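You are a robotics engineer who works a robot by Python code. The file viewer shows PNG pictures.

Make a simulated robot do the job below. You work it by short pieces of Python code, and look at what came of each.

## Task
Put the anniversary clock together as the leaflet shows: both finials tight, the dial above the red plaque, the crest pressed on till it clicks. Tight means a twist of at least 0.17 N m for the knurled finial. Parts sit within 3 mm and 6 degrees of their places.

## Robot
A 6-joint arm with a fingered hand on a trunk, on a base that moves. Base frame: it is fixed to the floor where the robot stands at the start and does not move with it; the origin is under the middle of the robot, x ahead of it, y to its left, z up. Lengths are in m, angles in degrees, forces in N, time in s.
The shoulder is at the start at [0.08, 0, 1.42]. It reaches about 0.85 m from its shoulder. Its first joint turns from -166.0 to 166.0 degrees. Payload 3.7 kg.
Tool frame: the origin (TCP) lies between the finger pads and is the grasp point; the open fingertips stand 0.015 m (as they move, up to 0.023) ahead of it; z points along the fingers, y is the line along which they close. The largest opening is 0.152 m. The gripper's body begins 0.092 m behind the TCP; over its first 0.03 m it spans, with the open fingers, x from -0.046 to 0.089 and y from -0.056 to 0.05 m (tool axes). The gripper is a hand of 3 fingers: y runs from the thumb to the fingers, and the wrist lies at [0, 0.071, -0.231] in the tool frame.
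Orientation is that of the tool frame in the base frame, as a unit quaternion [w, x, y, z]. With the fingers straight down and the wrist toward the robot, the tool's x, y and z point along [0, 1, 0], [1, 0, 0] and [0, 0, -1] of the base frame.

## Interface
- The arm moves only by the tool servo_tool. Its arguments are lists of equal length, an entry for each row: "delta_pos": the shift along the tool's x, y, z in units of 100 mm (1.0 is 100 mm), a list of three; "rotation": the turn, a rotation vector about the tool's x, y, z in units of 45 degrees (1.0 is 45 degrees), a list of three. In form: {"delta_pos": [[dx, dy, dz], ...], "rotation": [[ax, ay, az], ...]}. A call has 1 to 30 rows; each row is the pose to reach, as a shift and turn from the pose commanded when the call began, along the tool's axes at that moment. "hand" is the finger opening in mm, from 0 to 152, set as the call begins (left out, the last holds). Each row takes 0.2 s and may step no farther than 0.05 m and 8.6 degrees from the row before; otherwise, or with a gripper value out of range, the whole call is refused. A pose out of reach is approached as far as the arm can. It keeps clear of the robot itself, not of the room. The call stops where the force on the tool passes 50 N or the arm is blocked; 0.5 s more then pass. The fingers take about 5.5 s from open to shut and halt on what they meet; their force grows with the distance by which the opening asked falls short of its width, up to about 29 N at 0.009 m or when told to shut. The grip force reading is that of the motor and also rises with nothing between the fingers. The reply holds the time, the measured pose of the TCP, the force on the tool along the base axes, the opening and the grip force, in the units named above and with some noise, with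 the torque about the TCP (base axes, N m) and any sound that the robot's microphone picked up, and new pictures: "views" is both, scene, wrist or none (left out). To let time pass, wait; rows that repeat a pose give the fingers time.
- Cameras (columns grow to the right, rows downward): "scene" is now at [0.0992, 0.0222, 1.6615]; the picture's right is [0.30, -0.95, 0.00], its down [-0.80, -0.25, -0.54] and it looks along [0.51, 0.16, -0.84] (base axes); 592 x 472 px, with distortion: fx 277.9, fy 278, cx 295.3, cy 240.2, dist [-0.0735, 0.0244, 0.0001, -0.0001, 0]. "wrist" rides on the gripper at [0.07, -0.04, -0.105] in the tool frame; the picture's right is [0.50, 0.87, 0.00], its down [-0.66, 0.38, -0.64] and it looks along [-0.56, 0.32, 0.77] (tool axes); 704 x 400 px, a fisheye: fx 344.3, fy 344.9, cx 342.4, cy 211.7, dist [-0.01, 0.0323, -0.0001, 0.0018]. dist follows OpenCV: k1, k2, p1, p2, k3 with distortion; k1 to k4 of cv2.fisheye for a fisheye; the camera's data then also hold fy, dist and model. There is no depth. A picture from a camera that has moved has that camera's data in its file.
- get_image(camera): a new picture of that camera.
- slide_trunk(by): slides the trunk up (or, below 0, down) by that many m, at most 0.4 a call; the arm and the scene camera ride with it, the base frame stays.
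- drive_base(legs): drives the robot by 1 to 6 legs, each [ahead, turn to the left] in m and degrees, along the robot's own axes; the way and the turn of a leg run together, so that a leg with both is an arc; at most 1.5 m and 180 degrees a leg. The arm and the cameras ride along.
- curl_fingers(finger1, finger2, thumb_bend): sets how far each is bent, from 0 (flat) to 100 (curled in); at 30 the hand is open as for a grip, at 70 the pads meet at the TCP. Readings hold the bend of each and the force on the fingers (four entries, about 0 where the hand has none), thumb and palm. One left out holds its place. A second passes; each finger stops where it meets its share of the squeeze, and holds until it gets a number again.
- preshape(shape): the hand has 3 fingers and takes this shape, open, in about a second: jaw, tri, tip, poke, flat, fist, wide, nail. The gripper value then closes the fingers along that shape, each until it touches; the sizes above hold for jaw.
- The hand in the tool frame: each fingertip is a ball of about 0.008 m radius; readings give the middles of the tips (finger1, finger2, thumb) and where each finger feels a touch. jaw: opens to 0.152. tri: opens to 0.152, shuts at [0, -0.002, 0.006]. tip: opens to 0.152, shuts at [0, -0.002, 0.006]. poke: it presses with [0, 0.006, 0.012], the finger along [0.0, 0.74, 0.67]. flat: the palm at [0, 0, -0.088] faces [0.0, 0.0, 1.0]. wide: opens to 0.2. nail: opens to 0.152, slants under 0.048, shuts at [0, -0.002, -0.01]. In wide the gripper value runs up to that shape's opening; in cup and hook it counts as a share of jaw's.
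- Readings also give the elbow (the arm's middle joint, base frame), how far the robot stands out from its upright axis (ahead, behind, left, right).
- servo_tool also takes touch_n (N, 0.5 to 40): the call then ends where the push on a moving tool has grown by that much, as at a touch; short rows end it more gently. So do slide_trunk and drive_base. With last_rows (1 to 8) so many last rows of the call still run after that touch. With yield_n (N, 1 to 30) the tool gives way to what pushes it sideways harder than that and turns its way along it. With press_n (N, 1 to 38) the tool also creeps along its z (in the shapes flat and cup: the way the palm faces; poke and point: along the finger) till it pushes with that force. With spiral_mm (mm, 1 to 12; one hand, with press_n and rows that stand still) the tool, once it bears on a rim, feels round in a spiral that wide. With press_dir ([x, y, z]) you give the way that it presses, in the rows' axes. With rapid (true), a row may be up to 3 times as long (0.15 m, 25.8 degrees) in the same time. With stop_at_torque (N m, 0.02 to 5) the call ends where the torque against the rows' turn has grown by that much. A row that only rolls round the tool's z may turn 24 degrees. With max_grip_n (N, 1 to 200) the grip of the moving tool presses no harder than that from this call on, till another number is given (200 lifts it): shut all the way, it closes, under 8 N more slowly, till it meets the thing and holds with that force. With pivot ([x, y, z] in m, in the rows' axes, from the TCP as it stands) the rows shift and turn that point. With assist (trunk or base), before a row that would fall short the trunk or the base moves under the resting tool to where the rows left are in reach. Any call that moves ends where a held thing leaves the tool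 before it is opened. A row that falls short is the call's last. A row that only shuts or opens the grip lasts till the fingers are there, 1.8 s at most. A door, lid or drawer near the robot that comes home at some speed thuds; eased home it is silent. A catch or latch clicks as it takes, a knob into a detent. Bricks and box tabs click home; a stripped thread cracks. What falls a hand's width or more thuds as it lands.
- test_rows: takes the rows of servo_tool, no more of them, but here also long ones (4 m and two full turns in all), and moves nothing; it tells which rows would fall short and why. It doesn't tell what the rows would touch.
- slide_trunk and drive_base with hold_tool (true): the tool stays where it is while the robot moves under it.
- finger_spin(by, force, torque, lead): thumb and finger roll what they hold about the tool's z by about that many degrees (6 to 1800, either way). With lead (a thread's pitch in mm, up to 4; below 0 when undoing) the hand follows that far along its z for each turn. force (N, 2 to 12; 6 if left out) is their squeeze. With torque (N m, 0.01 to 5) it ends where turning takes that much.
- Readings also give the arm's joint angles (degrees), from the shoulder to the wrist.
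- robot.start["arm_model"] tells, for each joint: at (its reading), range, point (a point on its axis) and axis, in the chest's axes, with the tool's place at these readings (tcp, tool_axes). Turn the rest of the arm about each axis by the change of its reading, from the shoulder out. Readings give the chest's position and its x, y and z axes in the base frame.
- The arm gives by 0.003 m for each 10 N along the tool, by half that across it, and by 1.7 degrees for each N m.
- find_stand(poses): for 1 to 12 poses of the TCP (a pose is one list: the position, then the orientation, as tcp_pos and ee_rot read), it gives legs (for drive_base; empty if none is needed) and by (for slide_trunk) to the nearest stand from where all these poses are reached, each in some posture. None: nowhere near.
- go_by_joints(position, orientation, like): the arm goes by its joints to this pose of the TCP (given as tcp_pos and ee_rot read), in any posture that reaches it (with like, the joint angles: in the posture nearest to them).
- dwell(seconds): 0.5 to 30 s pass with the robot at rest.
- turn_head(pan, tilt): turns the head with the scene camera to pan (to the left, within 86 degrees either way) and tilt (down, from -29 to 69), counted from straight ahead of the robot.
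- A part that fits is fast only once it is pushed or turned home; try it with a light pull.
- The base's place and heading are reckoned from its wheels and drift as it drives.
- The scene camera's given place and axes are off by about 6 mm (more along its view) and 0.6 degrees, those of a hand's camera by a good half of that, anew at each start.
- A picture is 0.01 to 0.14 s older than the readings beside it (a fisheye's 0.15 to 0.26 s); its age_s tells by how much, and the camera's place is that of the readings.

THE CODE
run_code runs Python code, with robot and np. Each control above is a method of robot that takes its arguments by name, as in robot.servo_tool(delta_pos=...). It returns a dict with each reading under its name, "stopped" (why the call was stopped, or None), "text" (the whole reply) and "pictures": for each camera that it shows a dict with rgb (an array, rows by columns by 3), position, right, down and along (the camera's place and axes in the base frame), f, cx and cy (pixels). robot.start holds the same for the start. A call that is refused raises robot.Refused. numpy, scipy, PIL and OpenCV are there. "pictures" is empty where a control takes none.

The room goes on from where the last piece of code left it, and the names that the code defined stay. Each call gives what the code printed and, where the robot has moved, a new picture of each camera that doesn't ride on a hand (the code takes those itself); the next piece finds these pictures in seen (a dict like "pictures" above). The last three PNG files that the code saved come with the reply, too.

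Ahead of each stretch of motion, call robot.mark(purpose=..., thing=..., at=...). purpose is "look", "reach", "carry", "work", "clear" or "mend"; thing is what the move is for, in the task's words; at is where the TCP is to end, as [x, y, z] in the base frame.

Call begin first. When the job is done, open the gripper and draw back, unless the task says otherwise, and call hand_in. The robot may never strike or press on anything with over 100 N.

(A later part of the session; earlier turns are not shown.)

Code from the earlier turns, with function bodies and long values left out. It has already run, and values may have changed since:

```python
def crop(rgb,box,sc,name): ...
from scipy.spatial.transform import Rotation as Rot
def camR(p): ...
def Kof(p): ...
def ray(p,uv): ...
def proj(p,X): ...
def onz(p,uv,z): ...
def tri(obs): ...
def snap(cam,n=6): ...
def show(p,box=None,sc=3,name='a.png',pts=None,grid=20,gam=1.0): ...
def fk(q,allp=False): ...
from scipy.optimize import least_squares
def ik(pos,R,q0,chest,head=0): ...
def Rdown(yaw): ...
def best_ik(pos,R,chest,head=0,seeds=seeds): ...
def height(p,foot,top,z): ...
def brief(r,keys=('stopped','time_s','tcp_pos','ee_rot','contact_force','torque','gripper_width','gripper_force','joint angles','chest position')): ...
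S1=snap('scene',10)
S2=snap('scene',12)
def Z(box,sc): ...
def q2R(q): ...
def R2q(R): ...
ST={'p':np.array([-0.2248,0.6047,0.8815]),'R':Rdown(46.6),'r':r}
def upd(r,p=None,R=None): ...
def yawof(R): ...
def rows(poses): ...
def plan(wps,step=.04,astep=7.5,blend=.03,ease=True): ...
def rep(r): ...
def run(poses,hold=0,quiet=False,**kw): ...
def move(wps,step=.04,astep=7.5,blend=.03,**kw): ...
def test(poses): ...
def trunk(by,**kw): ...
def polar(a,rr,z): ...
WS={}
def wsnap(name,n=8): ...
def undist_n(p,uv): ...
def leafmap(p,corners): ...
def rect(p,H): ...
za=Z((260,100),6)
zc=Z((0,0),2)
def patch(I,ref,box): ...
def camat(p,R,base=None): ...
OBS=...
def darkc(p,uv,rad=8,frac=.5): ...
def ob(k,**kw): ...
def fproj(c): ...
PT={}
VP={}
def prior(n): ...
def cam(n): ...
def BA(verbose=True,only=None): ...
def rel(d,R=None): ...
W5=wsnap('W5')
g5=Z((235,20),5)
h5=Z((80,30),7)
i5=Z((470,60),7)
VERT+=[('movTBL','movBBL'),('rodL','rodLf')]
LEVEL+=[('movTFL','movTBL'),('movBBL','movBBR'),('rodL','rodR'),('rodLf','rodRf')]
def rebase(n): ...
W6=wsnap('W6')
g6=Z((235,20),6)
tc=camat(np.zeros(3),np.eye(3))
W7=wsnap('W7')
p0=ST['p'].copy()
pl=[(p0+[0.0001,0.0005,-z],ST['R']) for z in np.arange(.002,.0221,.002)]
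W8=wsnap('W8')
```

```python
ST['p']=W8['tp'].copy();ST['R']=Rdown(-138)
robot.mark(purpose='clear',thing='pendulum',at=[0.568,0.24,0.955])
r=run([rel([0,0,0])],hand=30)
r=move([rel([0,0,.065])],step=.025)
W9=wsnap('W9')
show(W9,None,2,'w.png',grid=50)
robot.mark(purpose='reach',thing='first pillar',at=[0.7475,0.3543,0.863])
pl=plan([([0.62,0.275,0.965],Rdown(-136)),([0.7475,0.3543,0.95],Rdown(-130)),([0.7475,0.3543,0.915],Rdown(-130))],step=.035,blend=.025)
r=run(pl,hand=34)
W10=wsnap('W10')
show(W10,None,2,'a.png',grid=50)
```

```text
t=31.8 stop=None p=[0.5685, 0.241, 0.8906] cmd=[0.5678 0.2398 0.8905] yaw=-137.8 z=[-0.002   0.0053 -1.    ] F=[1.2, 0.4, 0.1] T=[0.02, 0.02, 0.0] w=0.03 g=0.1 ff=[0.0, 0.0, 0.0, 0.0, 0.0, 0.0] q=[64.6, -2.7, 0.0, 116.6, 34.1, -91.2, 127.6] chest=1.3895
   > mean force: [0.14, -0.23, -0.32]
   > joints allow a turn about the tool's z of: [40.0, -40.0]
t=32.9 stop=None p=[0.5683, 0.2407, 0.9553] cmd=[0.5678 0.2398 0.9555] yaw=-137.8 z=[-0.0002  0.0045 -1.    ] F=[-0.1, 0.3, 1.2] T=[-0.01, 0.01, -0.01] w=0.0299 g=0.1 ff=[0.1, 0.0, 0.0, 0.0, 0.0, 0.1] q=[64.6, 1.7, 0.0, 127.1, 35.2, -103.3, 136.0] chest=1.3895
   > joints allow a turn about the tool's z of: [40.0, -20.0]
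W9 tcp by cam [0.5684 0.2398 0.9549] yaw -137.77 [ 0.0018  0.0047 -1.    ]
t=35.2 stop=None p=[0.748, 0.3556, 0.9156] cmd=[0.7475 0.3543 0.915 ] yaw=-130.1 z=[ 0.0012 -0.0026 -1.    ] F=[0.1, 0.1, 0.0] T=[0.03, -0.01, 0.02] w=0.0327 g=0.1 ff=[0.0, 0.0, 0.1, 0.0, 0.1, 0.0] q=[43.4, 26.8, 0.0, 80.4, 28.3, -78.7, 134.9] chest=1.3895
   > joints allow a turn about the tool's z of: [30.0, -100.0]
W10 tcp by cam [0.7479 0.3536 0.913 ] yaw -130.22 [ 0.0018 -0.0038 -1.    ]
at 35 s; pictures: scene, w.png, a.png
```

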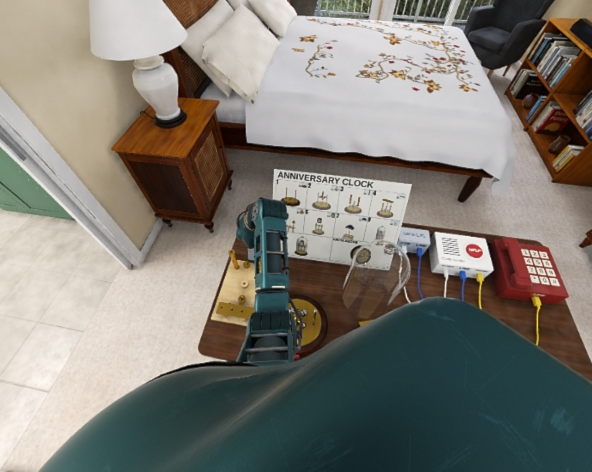

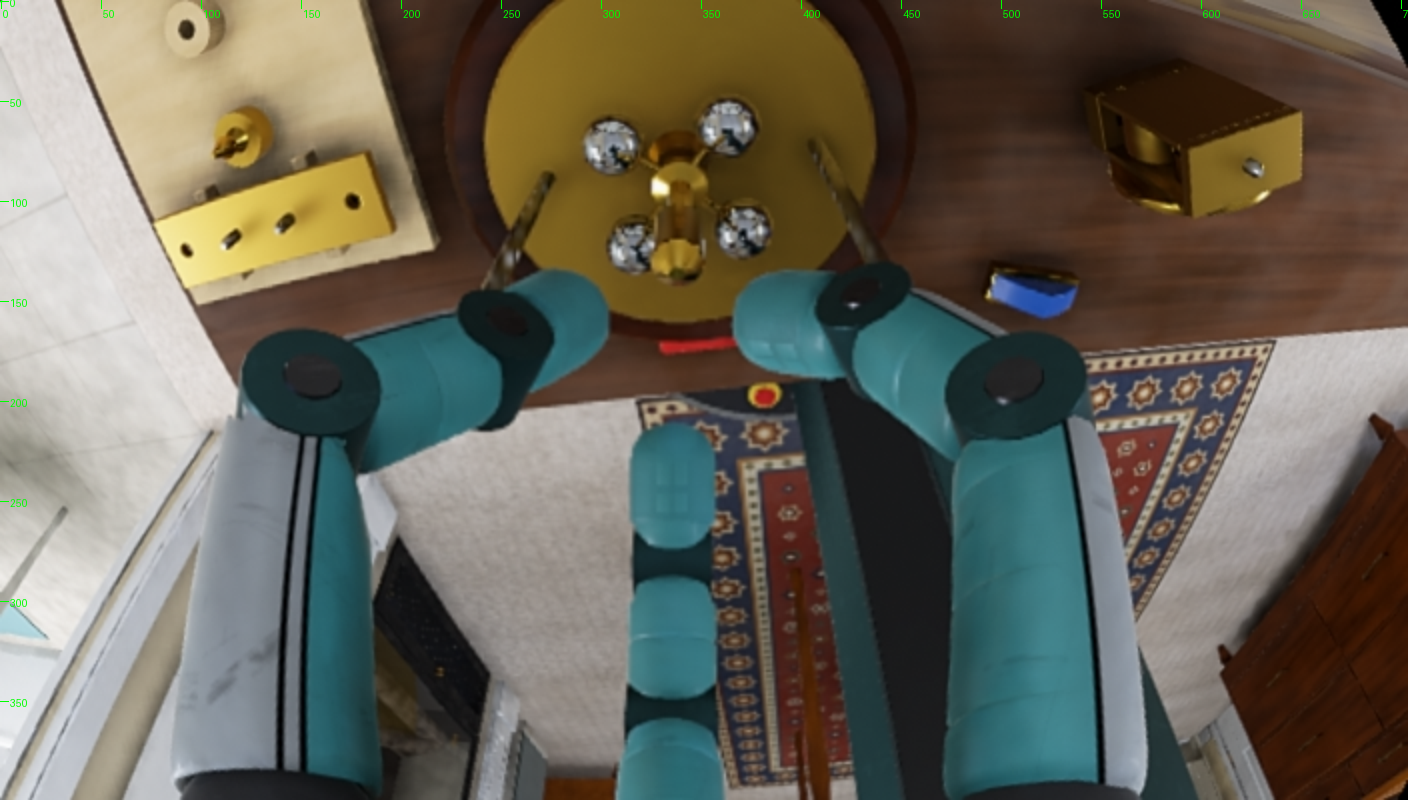

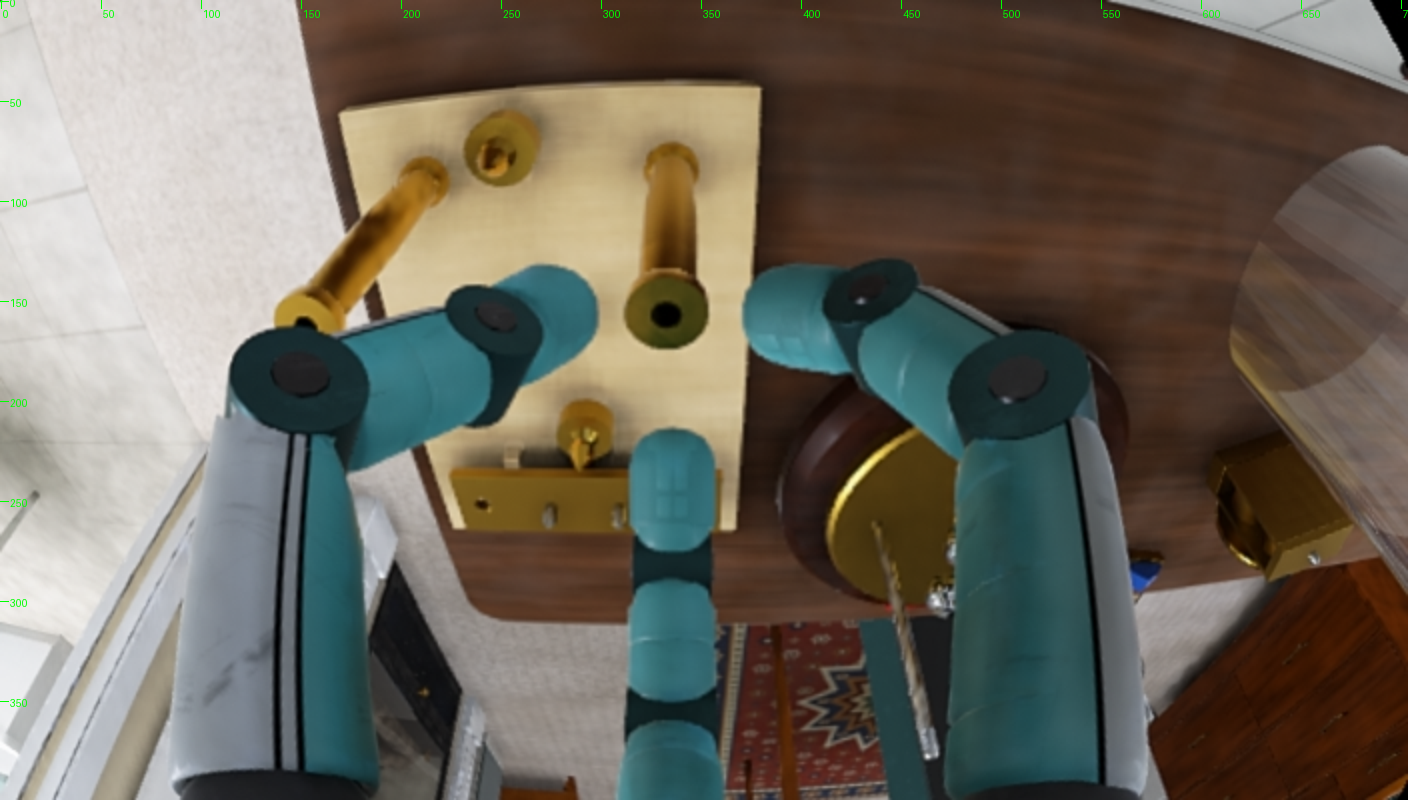

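```python
print('leaf TL',tri([(S1,zc(549,352)),(S2,za(61,114))]),'BL',tri([(S1,zc(542,517)),(S2,za(36,749))]),'TR',tri([(S1,zc(817,383)),(S2,za(1045,211))]))
ob('pilR',W10=darkc(W10,zc(666,314),13));ob('pilRfoot',W10=zc(671.5,166));ob('holeL',W10=darkc(W10,zc(482,505),7))
ob('tray1',W10=zc(453,528));ob('tray2',W10=zc(737,530));ob('rodL',W10=zc(931,753));ob('rodLf',W10=zc(876,524))
ob('holeL',W7=darkc(W7,zc(133,302),7),W9=darkc(W9,zc(186,249),7));ob('holeR',W7=darkc(W7,zc(307,253),7),W9=darkc(W9,zc(352,201),7));ob('boss',W7=darkc(W7,zc(116,59),9),W9=darkc(W9,zc(186,29),8))
m6=Z((485,20),7)
ob('movTFL',W6=m6(866,678),W7=zc(1268,284),W9=zc(1193,218),W10=zc(1268,581));ob('movTBL',W6=m6(857,427),W7=zc(1270,205),W9=zc(1188,150));ob('movTBR',W5=i5(1140,349),W6=m6(1264,290),W7=zc(1393,164),W9=zc(1302,111));ob('movTFR',W5=i5(1134,545),W6=m6(1253,535),W7=zc(1386,238),W9=zc(1301,179))
ob('movBBL',W6=m6(457,192));ob('movBBR',W6=m6(803,83));ob('movpin',W6=m6(1098,502))
ob('rodLf',W7=zc(524,229),W9=zc(548,178));ob('rodRf',W7=zc(841,189),W9=zc(815,145))
LEVEL+=[('movTFL','movTFR'),('movTFL','movTBR')]
BA()
for n,uv in zip('ABCD',[(612,145),(728,126),(635,244),(744,229)]): print(n,onz(cam('W9'),zc(*uv),.8425))
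```

```text
leaf TL (array([0.9798, 0.3044, 1.054 ]), [array([ 0.1, -0. ]), array([-0.2,  0. ])]) BL (array([0.8303, 0.3286, 0.7902]), [array([-0.1,  0. ]), array([ 0.1, -0. ])]) TR (array([ 0.9057, -0.1122,  1.058 ]), [array([0.2, 0.1]), array([-0.2, -0.1])])
HE [ 0.19  3.26  1.24 -0.28 -0.01 -0.03] sd [1.12 0.72 1.77 0.13 0.12 0.12] rms 0.35
W1 [0.6842 0.4838 1.0122] -cmd(mm) [-0.5  1.3 -0. ] [0.15 0.15 0.58]
W10 [0.7475 0.3534 0.9148] -cmd(mm) [ 0.  -0.9 -0.2] [-0.04  0.17  0.08]
W2 [0.7064 0.4044 0.9436] -cmd(mm) [ 0.9  0.1 -1.1] [ 0.06 -0.06  0.04]
W3 [0.6997 0.4068 0.8681] -cmd(mm) [-0.3 -1.2  0.4] [ 0.03 -0.11 -0.13]
W5 [0.6145 0.2343 0.9604] -cmd(mm) [-0.5  1.3  0.4] [ 0.   -0.08 -0.1 ]
W6 [0.5664 0.24   0.9385] -cmd(mm) [0.4 0.5 0.5] [-0.03  0.02 -0.03]
W7 [0.5685 0.2394 0.9071] -cmd(mm) [0.6 0.  1.1] [-0.07  0.   -0.05]
W9 [0.5674 0.2395 0.9527] -cmd(mm) [-0.4 -0.4 -2.8] [-0.11  0.06 -0.06]
ballA [0.7156 0.4276 0.819 ] maxres 0.8
ballB [0.7156 0.3908 0.819 ] maxres 1.0
ballC [0.6787 0.4276 0.819 ] maxres 0.2
ballD [0.6782 0.3909 0.819 ] maxres 0.1
hub [0.6975 0.4094 0.8177] maxres 0.6
pilR [0.7478 0.3547 0.8879] maxres 0.6
pilRfoot [0.7479 0.3547 0.7877] maxres 0.3
pendtop [0.6975 0.4092 0.873 ] maxres 1.2
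finN [0.643  0.4124 0.8   ] maxres 0.7
holeL [0.6122 0.4721 0.8028] maxres 0.9
rodR [0.5571 0.1902 0.9269] maxres 0.4
movpin [0.5358 0.0342 0.8616] maxres 0.5
tray1 [0.5811 0.5064 0.7863] maxres 0.4
pilL [0.7633 0.4427 0.8879] maxres 0.1
holeR [0.5949 0.374  0.8027] maxres 0.4
rodRf [0.5572 0.1903 0.8108] maxres 0.7
sock [0.5655 0.2394 0.8221] maxres 0.1
tray2 [0.5554 0.3581 0.7863] maxres 0.8
plBL [0.633  0.4814 0.8027] maxres 0.5
plFL [0.5965 0.4878 0.8027] maxres 0.3
pendtip [0.6975 0.4091 0.8804] maxres 0.2
movTFL [0.5183 0.0588 0.8571] maxres 0.9
movTBL [0.5459 0.0633 0.857 ] maxres 1.6
movBBL [0.546  0.0632 0.7783] maxres 0.7
movBBR [0.5539 0.0109 0.7783] maxres 0.4
rodL [0.5746 0.2888 0.9268] maxres 0.3
rodLf [0.5746 0.2889 0.8108] maxres 1.1
boss [0.6963 0.4093 0.799 ] maxres 0.3
movTBR [0.5535 0.0094 0.8571] maxres 0.5
movTFR [0.5259 0.0047 0.8571] maxres 0.7
A [0.5867 0.2551 0.8425]
B [0.5814 0.2183 0.8425]
C [0.5508 0.2602 0.8425]
D [0.545  0.2233 0.8425]
at 35 s; pictures: none, as the robot has not moved
```

```python
rebase('W10')
GC=np.array([-0.0003,0.001,0])
R=Rdown(-130);g=np.r_[PT['pilR'][:2],0.863]-R@GC
r=move([(g+[0,0,.04],R),(g,R)],step=.018,blend=.005)
r=run([rel([0,0,0])],hold=2,hand=0,max_grip_n=12)
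print(r['fingertips'])
W11=wsnap('W11')
show(W11,None,2,'w.png',grid=50)
show(W11,(280,90,400,290),5,'a.png',gam=.8)
```

```text
t=36.4 stop=None p=[0.7483, 0.3557, 0.8633] cmd=[0.7487 0.3553 0.863 ] yaw=-130.1 z=[ 0.0019 -0.0007 -1.    ] F=[0.2, -0.4, 0.0] T=[0.01, 0.01, 0.0] w=0.0327 g=0.0 ff=[0.0, 0.1, 0.0, 0.0, 0.0, 0.0] q=[43.2, 26.2, 0.0, 70.2, 29.8, -69.2, 129.6] chest=1.3895
   > joints allow a turn about the tool's z of: [30.0, -70.0]
t=38.1 stop=None p=[0.7488, 0.3558, 0.863] cmd=[0.7487 0.3553 0.863 ] yaw=-130.1 z=[ 0.0019 -0.0007 -1.    ] F=[-1.1, 0.0, -0.5] T=[0.0, 0.03, 0.03] w=0.0107 g=11.8 ff=[11.3, 10.5, 0.1, 0.0, 11.5, 0.0] q=[43.2, 26.3, 0.0, 70.0, 29.8, -69.1, 129.5] chest=1.3895
   > mean force: [-0.08, 0.04, 0.11]
   > touch: [[0.0049, 0.0021, 0.0058], [-0.0081, 0.0042, 0.0062], [0.0004, -0.0069, 0.0055]]
   > joints allow a turn about the tool's z of: [30.0, -70.0]
[[0.0108, 0.0069, 0.0052], [-0.0121, 0.0071, 0.0063], [0.0001, -0.0125, 0.0062]]
W11 tcp by cam [0.7485 0.3545 0.8612] yaw -130.08 [ 0.0012 -0.0019 -1.    ]
at 38 s; pictures: scene, w.png, a.png
```

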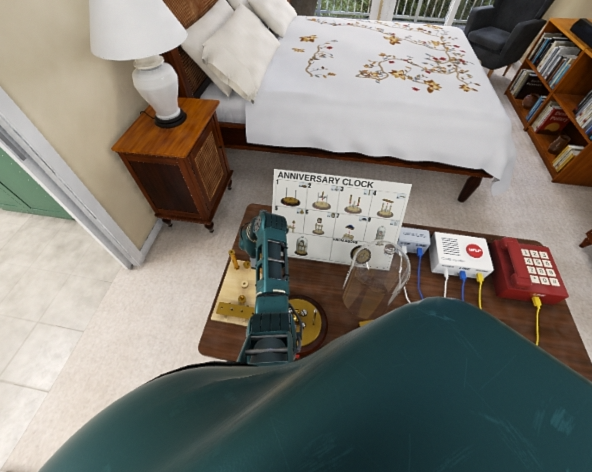

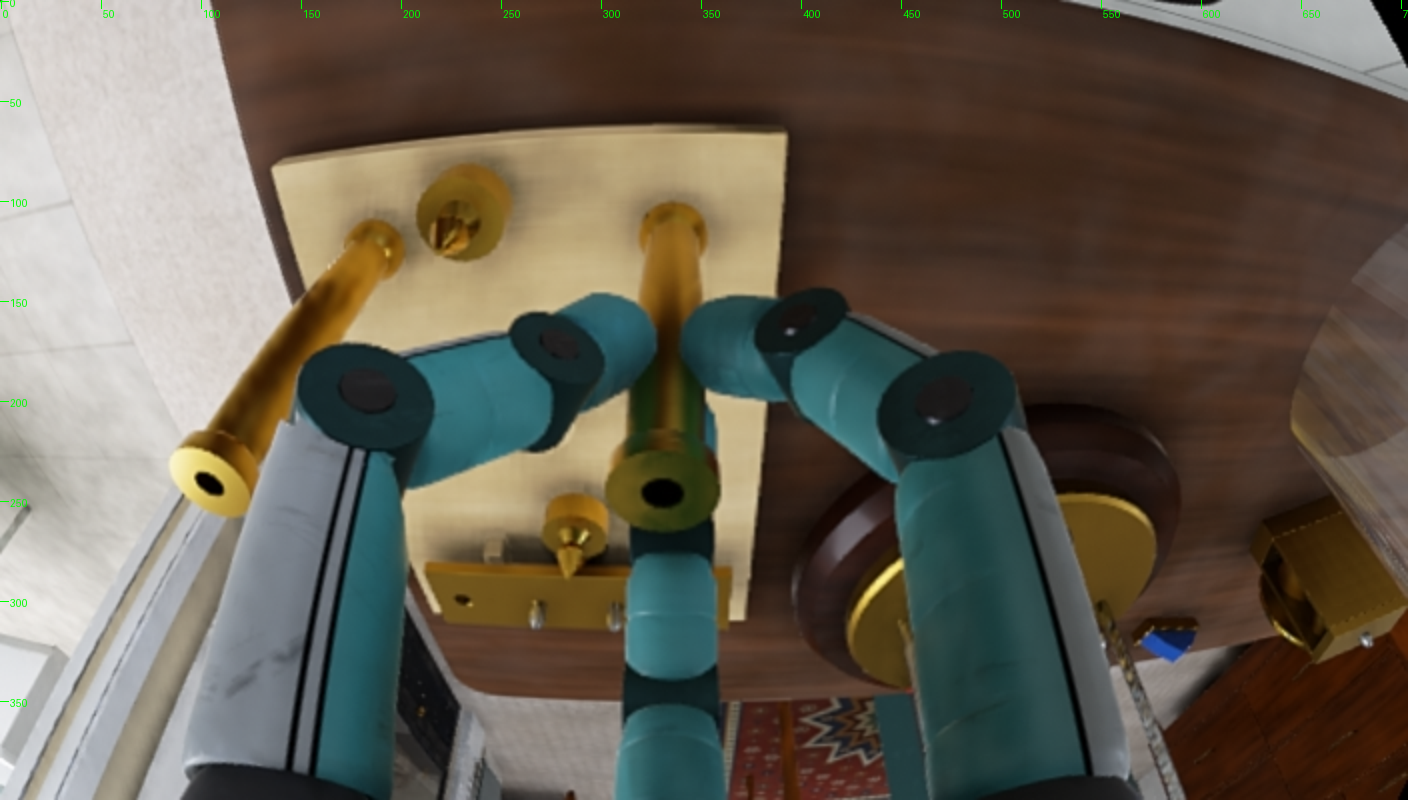

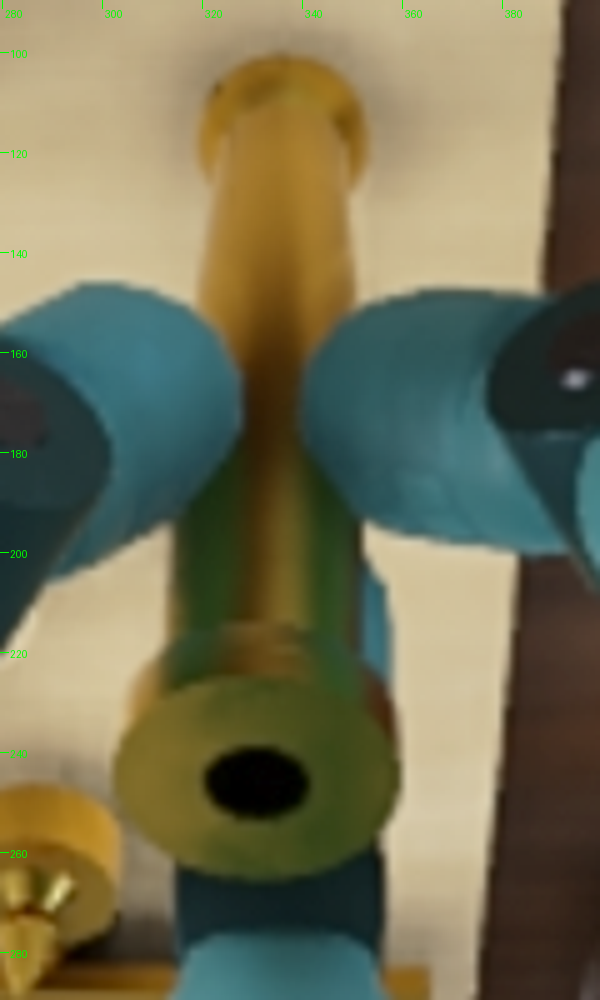

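```python
def circ(C,rad,n=48,R=np.eye(3),a0=0,a1=360):
    t=np.radians(np.linspace(a0,a1,n));return np.array(C)+rad*np.c_[np.cos(t),np.sin(t),0*t]@R.T
from scipy.ndimage import map_coordinates, gaussian_filter1d
def edges(p,uv,nrm,span=3):
    s=np.arange(-span,span+.01,.1);out=[];im=p['rgb'].astype(float)
    for (u,v),n in zip(uv,nrm):
        prof=np.stack([map_coordinates(im[...,k],[v+s*n[1],u+s*n[0]],order=1,mode='nearest') for k in range(3)],1)
        g=np.linalg.norm(gaussian_filter1d(prof,6,axis=0,order=1,mode='nearest'),axis=1);i=np.argmax(g)
        out.append([u+s[i]*n[0],v+s[i]*n[1],g[i]])
    return np.array(out)
def fitcirc(p,C,rad,a0=0,a1=360,span=3,fixr=False,n=40):
    C=np.array(C,float)
    for it in range(3):
        uv=proj(p,circ(C,rad,n,a0=a0,a1=a1));nr=proj(p,circ(C,rad*1.05,n,a0=a0,a1=a1))-uv;nr/=np.linalg.norm(nr,axis=1)[:,None]
        E=edges(p,uv,nr,span if it==0 else min(span,2));X=onz(p,E[:,:2],C[2])
        so=least_squares(lambda x:(np.linalg.norm(X[:,:2]-x[:2],axis=1)-(rad if fixr else x[2]))*1e3,np.r_[C[:2],rad],loss='cauchy',f_scale=.15,x_scale=1e-3)
        C[:2]=so.x[:2];rad=rad if fixr else so.x[2]
    return C,rad,np.median(np.abs(so.fun)),E[:,:2]
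def tcam(n): return camat(np.zeros(3),np.eye(3),WS[n])
ob('pilL',W11=darkc(W11,zc(209,483),12));ob('holeL',W11=darkc(W11,zc(463,600),8));ob('tray2',W11=zc(746,620));ob('rodRf',W11=zc(1104,606));ob('movTFL',W11=zc(1317,664))
ob('tray3',W10=zc(761,88),W11=zc(788,134));ob('tray4',W10=zc(339,114),W11=zc(272,168));LEVEL+=[('tray1','tray3'),('tray1','tray4')]
BA(only=['W11','pilL','tray3','tray4'])
zt=VP['W11'][0][2]
T=fitcirc(tcam('W11'),onz(tcam('W11'),(330.5,245.7),zt-.888),.0034);print(T[:3])
T2=fitcirc(tcam('W11'),T[0],.0093);print(T2[:3])
B=fitcirc(tcam('W11'),onz(tcam('W11'),(335.7,116),zt-.7863),.0093,a0=-110,a1=50);print(B[:3])
show(W11,(290,90,380,280),6,'a.png',gam=.8,pts=np.r_[T[3],T2[3],B[3]])
p0=ST['p'].copy()
pl=plan([(p0+[0,0,.05],Rdown(-130)),([0.66,0.27,1.015],Rdown(-141)),([0.568,0.207,1.015],Rdown(-152))],step=.035,blend=.03)
test(pl+[(np.array([.557,.19,1.015]),Rdown(-152))])
test(pl+[(np.array([.557,.19,1.036]),Rdown(-152))])
```

```text
HE [ 0.02  3.46  1.46 -0.26 -0.05 -0.05] sd [1.11 0.71 1.76 0.12 0.12 0.11] rms 0.35
W11 [0.7487 0.3549 0.8613] -cmd(mm) [ 0.  -0.4 -1.7] [ 0.07 -0.09 -0.04]
pilL [0.7629 0.4426 0.888 ] maxres 0.4
tray3 [0.7709 0.3206 0.7865] maxres 0.4
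tray4 [0.7967 0.4682 0.7865] maxres 0.1
(array([-0.001 , -0.0003, -0.0267]), np.float64(0.003428088105594423), np.float64(0.035093946925498665))
(array([-0.0009, -0.0003, -0.0267]), np.float64(0.009423803189039712), np.float64(0.09966054213822462))
(array([-0.0017,  0.0002,  0.075 ]), np.float64(0.00921362303615039), np.float64(0.05862448424114042))
every row is in reach
fingertips at the last pose, as now bent (base frame): [[0.557, 0.18, 1.01], [0.546, 0.199, 1.01], [0.569, 0.198, 1.01]]
would fall short: row 12 (row 12: joint 5 at its end (1 is at the shoulder); short by 0.01 m and 0.0 degrees; the last pose is in reach with the trunk moved by 0.05 m; with assist the robot looks for a place from which the rows are in reach)
fingertips at the last pose, as now bent (base frame): [[0.557, 0.18, 1.031], [0.546, 0.199, 1.031], [0.569, 0.198, 1.031]]
at 38 s; pictures: scene, a.png
```

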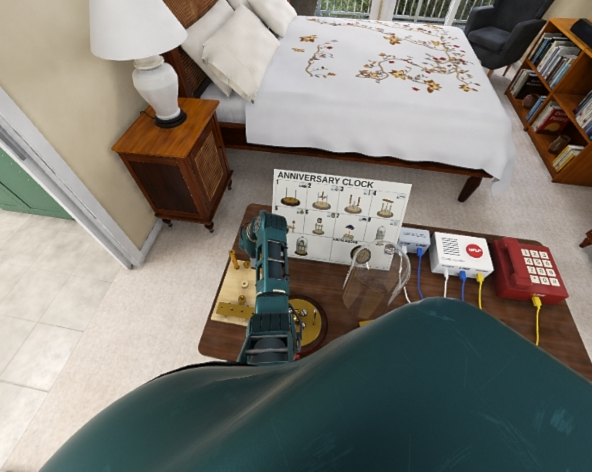

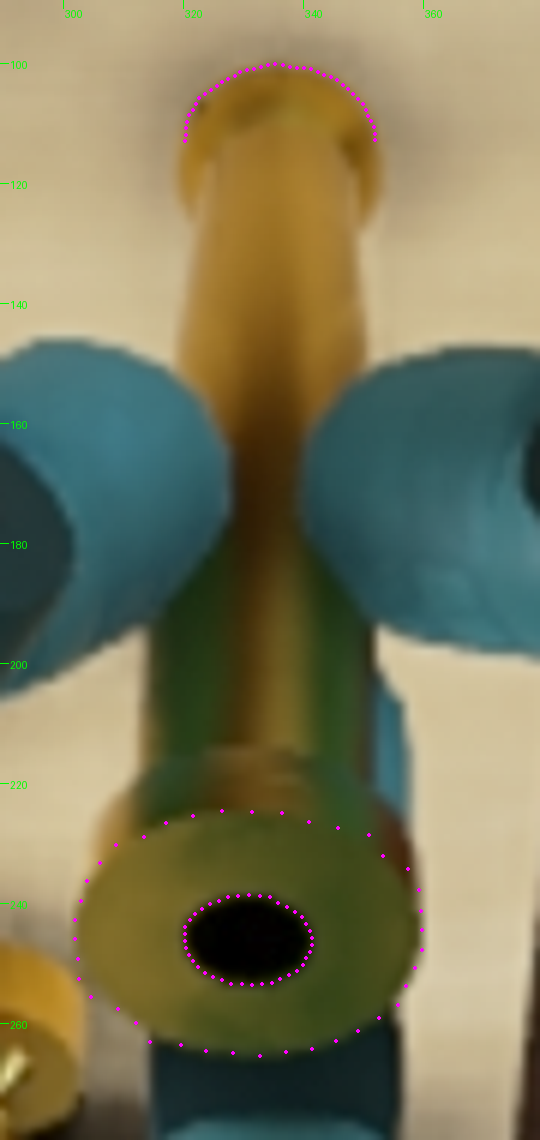

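```python
robot.mark(purpose='carry',thing='first pillar onto the right rod',at=[0.558,0.190,0.887])
rebase('W11');p0=ST['p'].copy()
pl=plan([(p0+[0,0,.05],Rdown(-130)),([0.66,0.28,1.012],Rdown(-141)),([0.568,0.205,1.011],Rdown(-152))],step=.032,blend=.03)
r=run(pl)
W12=wsnap('W12')
show(W12,None,2,'w.png',grid=50)
show(W12,(290,30,410,150),9,'a.png',gam=.8,pts=proj(cam('W12'),np.array([PT['rodR'],PT['rodRf']])))
```

```text
t=41.0 stop=None p=[0.5696, 0.2071, 1.0135] cmd=[0.568 0.205 1.011] yaw=-152.1 z=[ 0.0031  0.0051 -1.    ] F=[-0.8, 0.5, -1.5] T=[0.02, -0.01, 0.01] w=0.0106 g=11.7 ff=[10.8, 10.8, 0.1, 0.0, 11.2, 0.1] q=[69.1, 8.2, 0.0, 134.6, 32.3, -111.0, 150.1] chest=1.3905
   > touch: [[0.0059, 0.003, 0.0057], [-0.0084, 0.0031, 0.0064], [0.0008, -0.0078, 0.0056]]
   > joints allow a turn about the tool's z of: [30.0, -10.0]
W12 tcp by cam [0.5698 0.205  1.0138] yaw -152.26 [ 0.0036  0.0032 -1.    ]
at 41 s; pictures: scene, w.png, a.png
```

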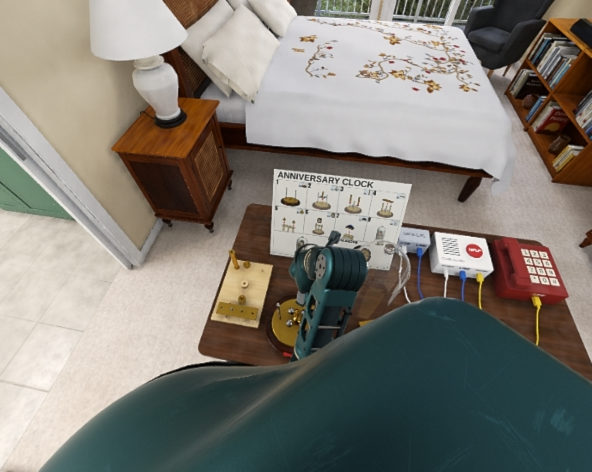

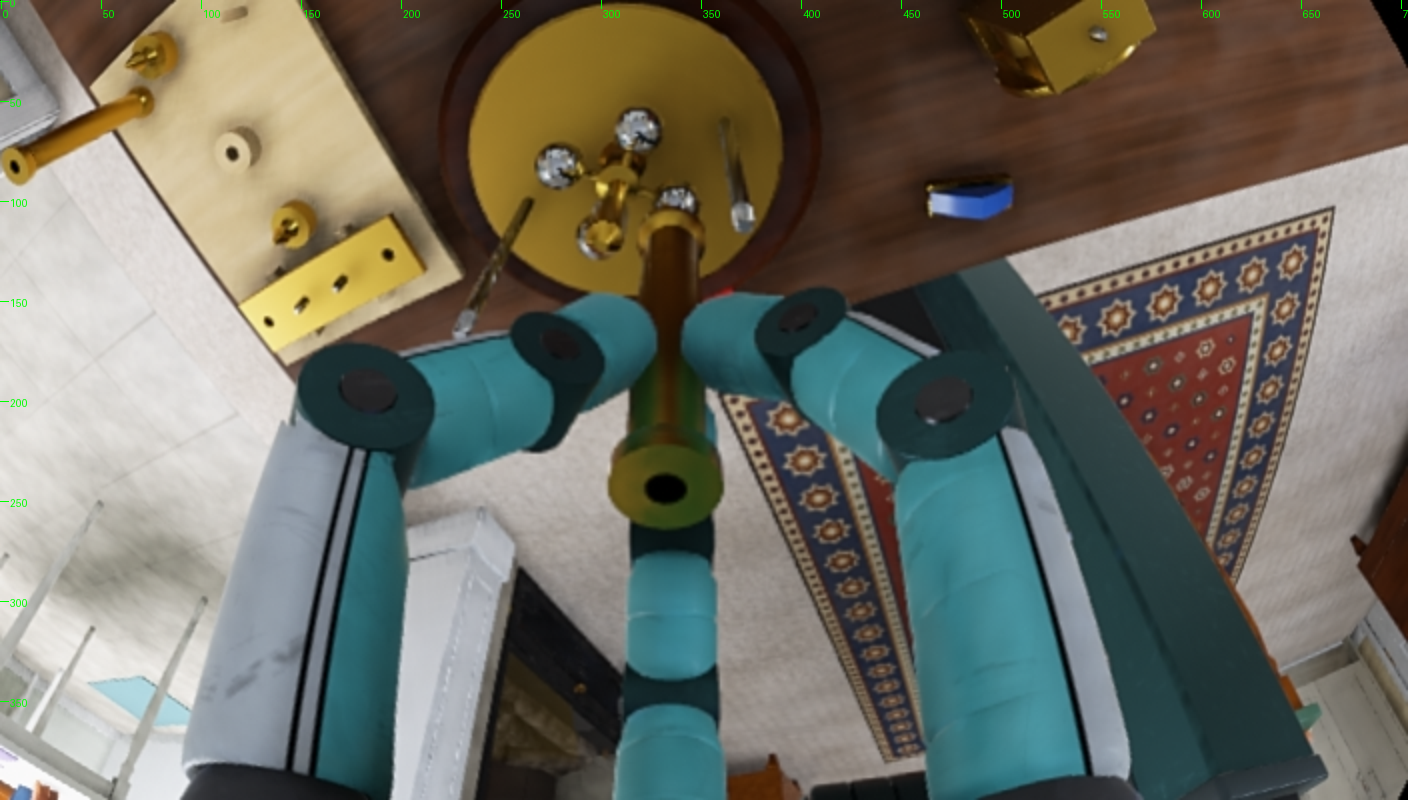

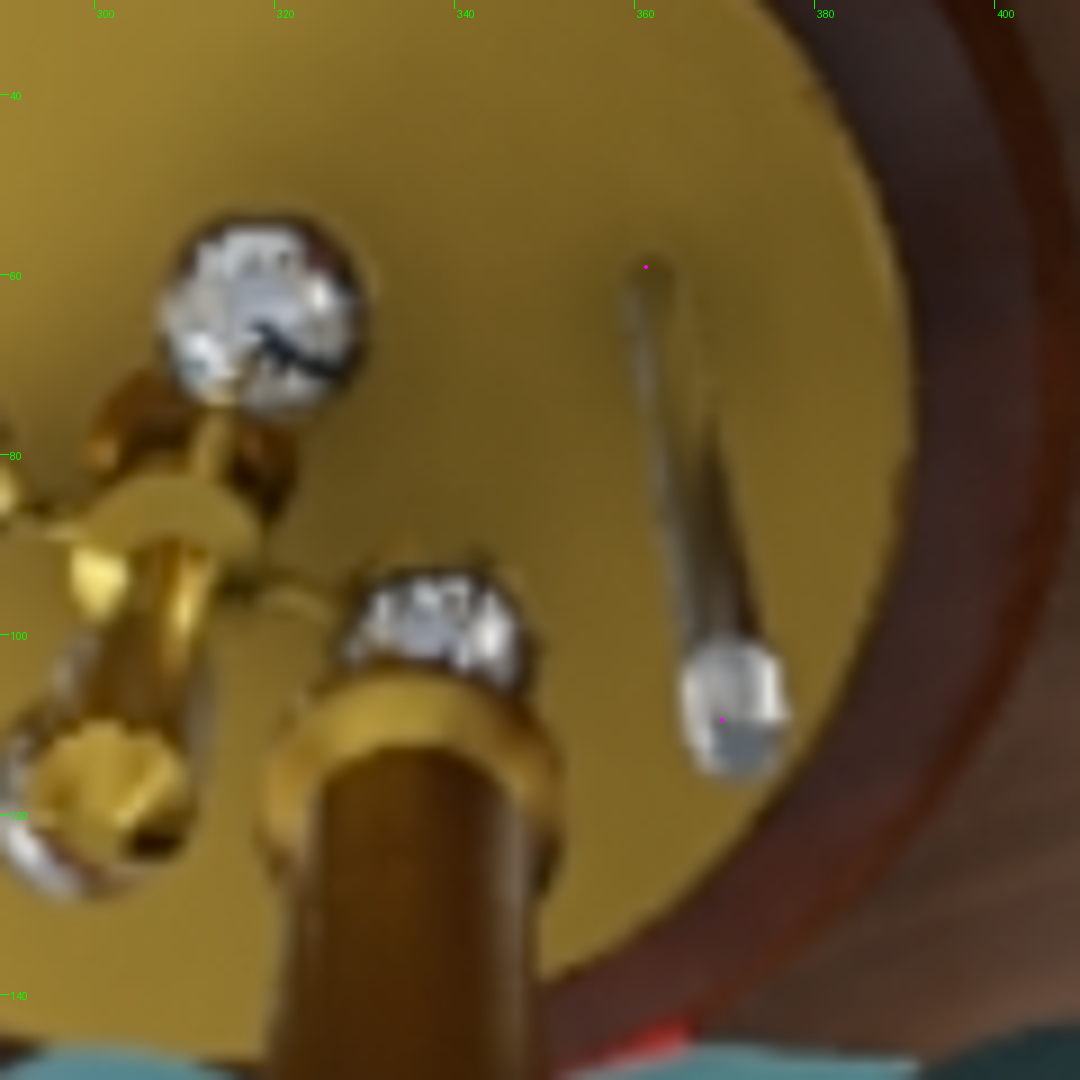

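```python
g12=Z((290,30),9)
ob('rodR',W12=g12(741,748));ob('rodRf',W12=g12(655,285));ob('holeL',W12=darkc(W12,zc(268,321),6));ob('holeR',W12=darkc(W12,zc(387,254),6));ob('boss',W12=darkc(W12,zc(232,153),7));ob('pilL',W12=darkc(W12,zc(14,166),5));ob('movTFL',W12=zc(1058,94));ob('movTFR',W12=zc(1157,30));ob('rodLf',W12=zc(529,202))
BA(only=['W12','rodR','rodRf','rodL','rodLf','pilL','holeL','holeR','boss'])
t_=tcam('W12')
T=fitcirc(t_,onz(t_,(332.3,243.5),-.0267),.0034);print(T[:3])
T2=fitcirc(t_,T[0],.0094);print(T2[:3])
B=fitcirc(t_,onz(t_,(335.2,118.5),.075),.0092,a0=-110,a1=50,span=2,fixr=True);print(B[:3])
W12b=snap('wrist',30)
show(W12b,(310,85,390,140),14,'a.png',gam=.7,pts=B[3])
show(W11,(310,85,390,140),14,'b.png',gam=.7)
```

```text
HE [-0.25  3.69  1.86 -0.26 -0.08 -0.  ] sd [1.06 0.67 1.72 0.12 0.11 0.11] rms 0.35
W12 [0.57   0.205  1.0124] -cmd(mm) [2.  0.  1.4] [-0.08 -0.05  0.14]
holeL [0.6119 0.4724 0.8026] maxres 1.0
rodR [0.5561 0.1905 0.9266] maxres 0.5
pilL [0.7627 0.4426 0.8874] maxres 0.3
holeR [0.5945 0.3742 0.8025] maxres 0.3
rodRf [0.5564 0.1907 0.8107] maxres 0.8
rodL [0.5741 0.289  0.9264] maxres 0.3
rodLf [0.574  0.2891 0.8106] maxres 1.2
boss [0.6958 0.4092 0.799 ] maxres 0.3
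(array([ 0.0002, -0.0004, -0.0267]), np.float64(0.003398739440085043), np.float64(0.052030445926165785))
(array([ 0.0002, -0.0004, -0.0267]), np.float64(0.009415277467772003), np.float64(0.11811262492676666))
(array([-0.0031,  0.0011,  0.075 ]), 0.0092, np.float64(0.2843157674553096))
at 41 s; pictures: a.png, b.png
```

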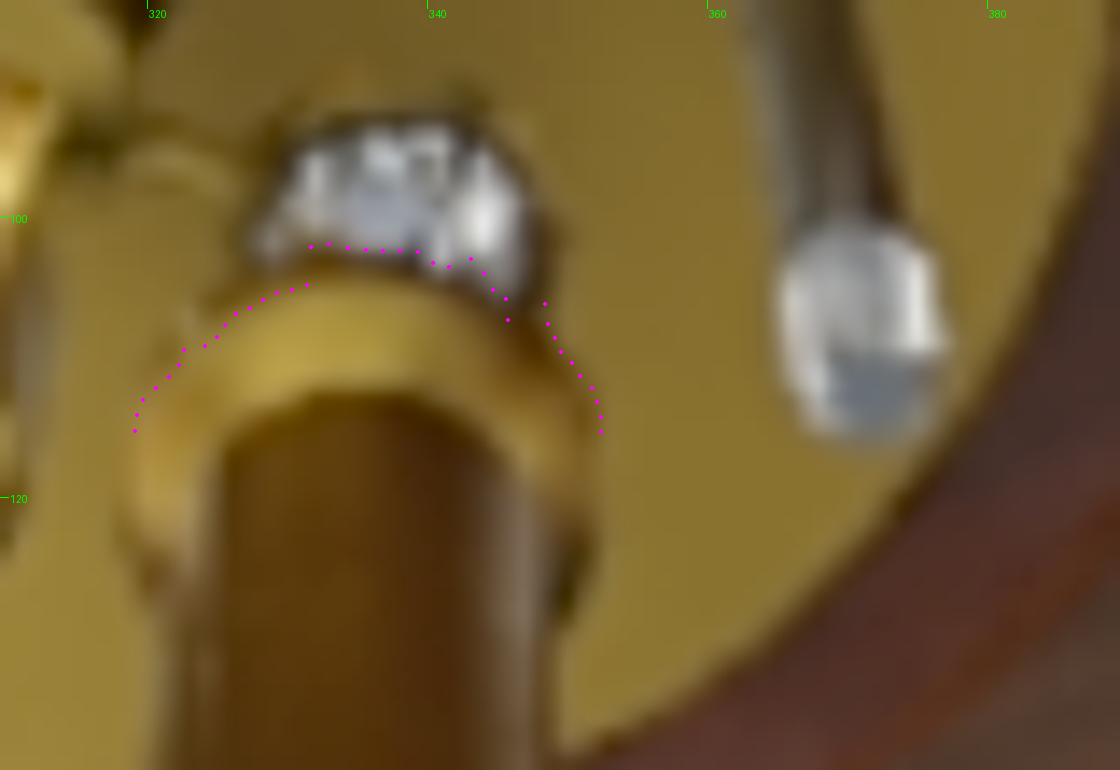

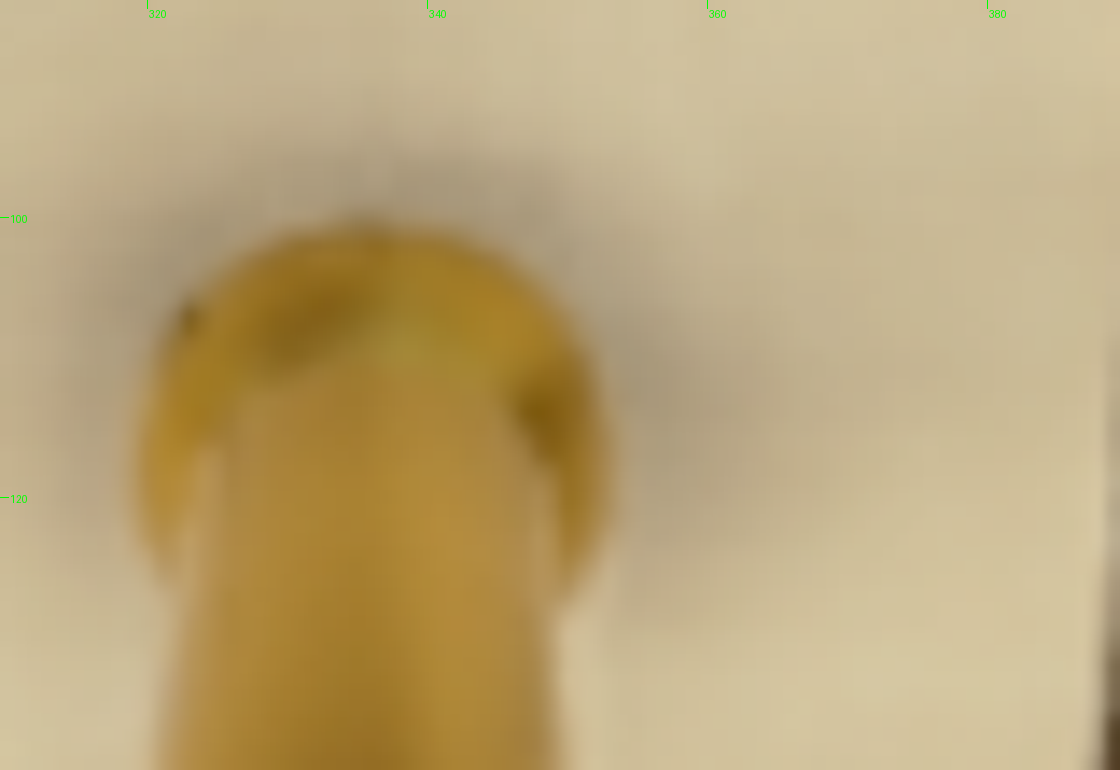

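```python
def rebase(n,rot=True):
    p_,R_=VP[n] if n in VP else prior(n)
    ST['p']=p_.copy()
    if rot: ST['R']=R_.copy()
def upright(yaw,axis):
    R=Rdown(yaw);a=R@np.array(axis)/np.linalg.norm(axis);v=np.cross(a,[0,0,-1.])
    return Rot.from_rotvec(v).as_matrix()@R
bot=np.array([-0.0031,0.0008,.075]);top=np.array([.0002,-.0004,-.0267])
rebase('W12')
R=upright(-152,bot-top)
tip=onz(cam('W12'),OBS['rodR']['W12'],PT['rodR'][2]);print(tip)
r=move([(tip+[0,0,.008]-R@bot,R),(tip+[0,0,.003]-R@bot,R)],step=.008,blend=.002)
W13=wsnap('W13',20)
c13=cam('W13')
show(W13,(270,30,390,150),9,'a.png',gam=.8,pts=proj(c13,np.array([PT['rodR'],PT['rodRf']])))
show(W13,None,2,'w.png',grid=50)
```

```text
[0.5557 0.1905 0.9266]
t=42.5 stop=None p=[0.5551, 0.1911, 1.0054] cmd=[0.5559 0.1899 1.0046] yaw=-152.0 z=[ 0.025  -0.0244 -0.9994] F=[0.5, -0.7, -1.7] T=[0.01, -0.02, 0.0] w=0.0106 g=11.8 ff=[10.8, 10.7, 0.1, 0.0, 11.4, 0.0] q=[72.9, 5.0, 0.0, 136.4, 33.0, -110.1, 145.6] chest=1.3905
   > touch: [[0.006, 0.0019, 0.0061], [-0.0081, 0.0034, 0.0058], [0.0007, -0.0064, 0.0059]]
   > joints allow a turn about the tool's z of: [30.0, -10.0]
W13 tcp by cam [0.5541 0.1894 1.0065] yaw -152.14 [ 0.0221 -0.0246 -0.9995]
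at 42 s; pictures: scene, a.png, w.png
```

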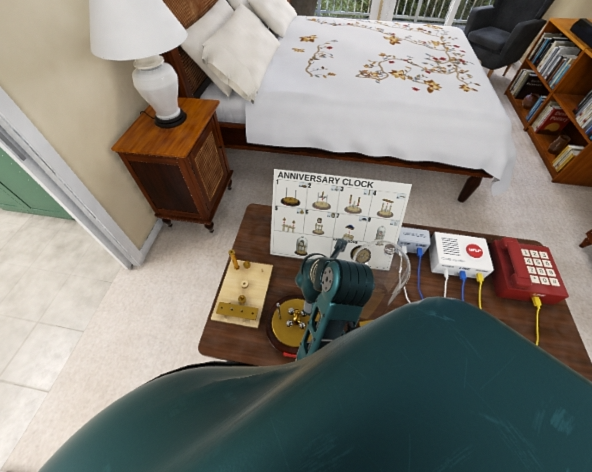

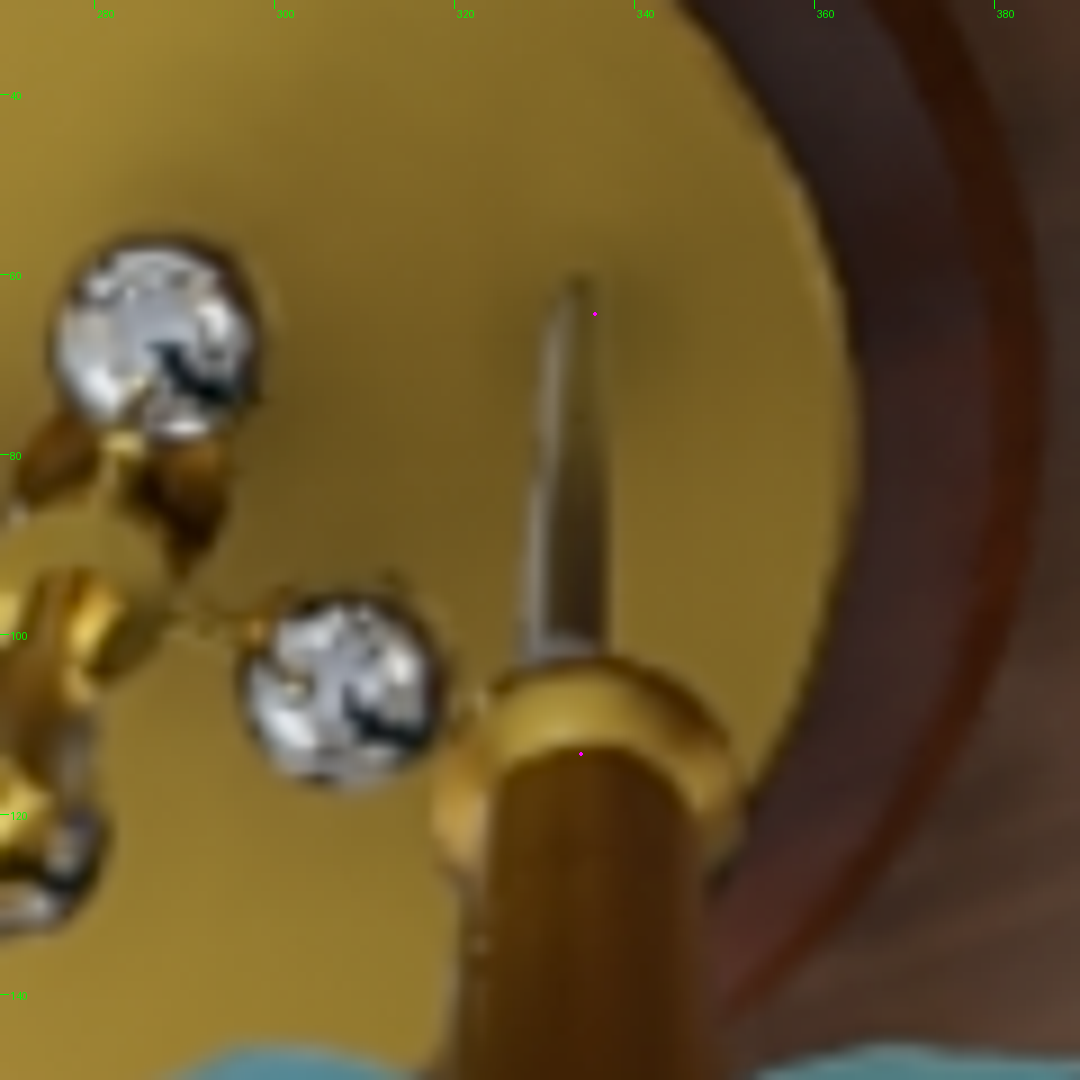

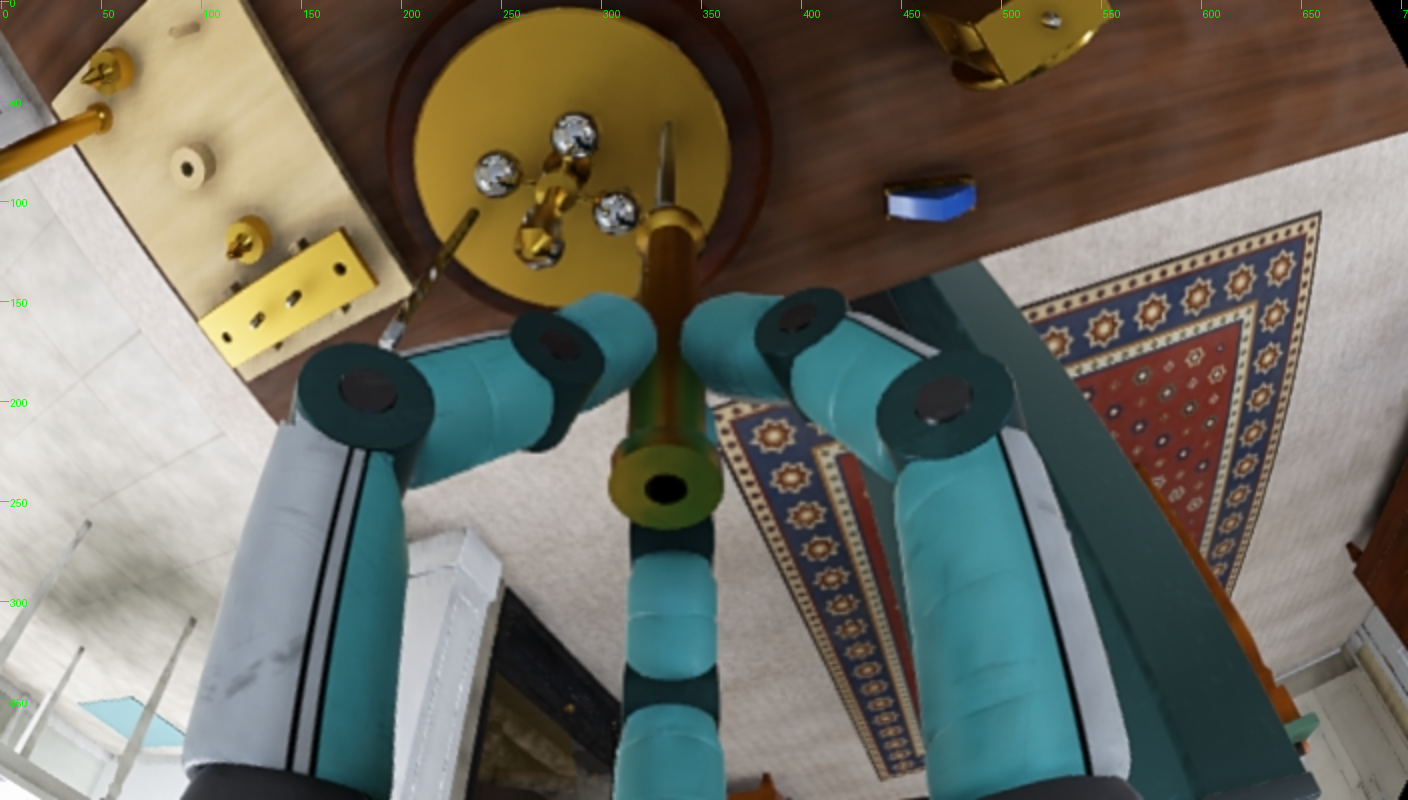

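```python
g13=Z((270,30),9)
ob('rodRf',W13=g13(577,300));ob('holeL',W13=darkc(W13,zc(227,337),6));ob('holeR',W13=darkc(W13,zc(340,268),6));ob('boss',W13=darkc(W13,zc(187,169),7));ob('movTFL',W13=zc(1008,85));ob('rodLf',W13=zc(475,213))
ob('pballB',W12=g12(264,312),W13=g13(154,336));ob('rodRthr',W12=g12(730,686),W13=g13(566,677));VERT+=[('rodR','rodRthr')]
BA(only=['W12','W13','rodR','rodRf','rodRthr'])
p_,R_=VP['W13'];print('bottom',p_+R_@bot,'top',p_+R_@top)
```

```text
HE [ 0.01  3.41  1.43 -0.26 -0.03 -0.04] sd [1.05 0.66 1.69 0.12 0.1  0.1 ] rms 0.34
W12 [0.5704 0.2051 1.0122] -cmd(mm) [2.4 0.1 1.2] [-0.05 -0.05  0.15]
W13 [0.5541 0.1895 1.0058] -cmd(mm) [-1.8 -0.4  1.1] [-0.11  0.1   0.01]
rodR [0.5569 0.1904 0.9272] maxres 0.4
rodRf [0.5572 0.1906 0.8114] maxres 0.9
rodRthr [0.5569 0.1904 0.9168] maxres 0.3
bottom [0.5536 0.1899 0.9307] top [0.554  0.1902 1.0325]
at 42 s; pictures: none, as the robot has not moved
```

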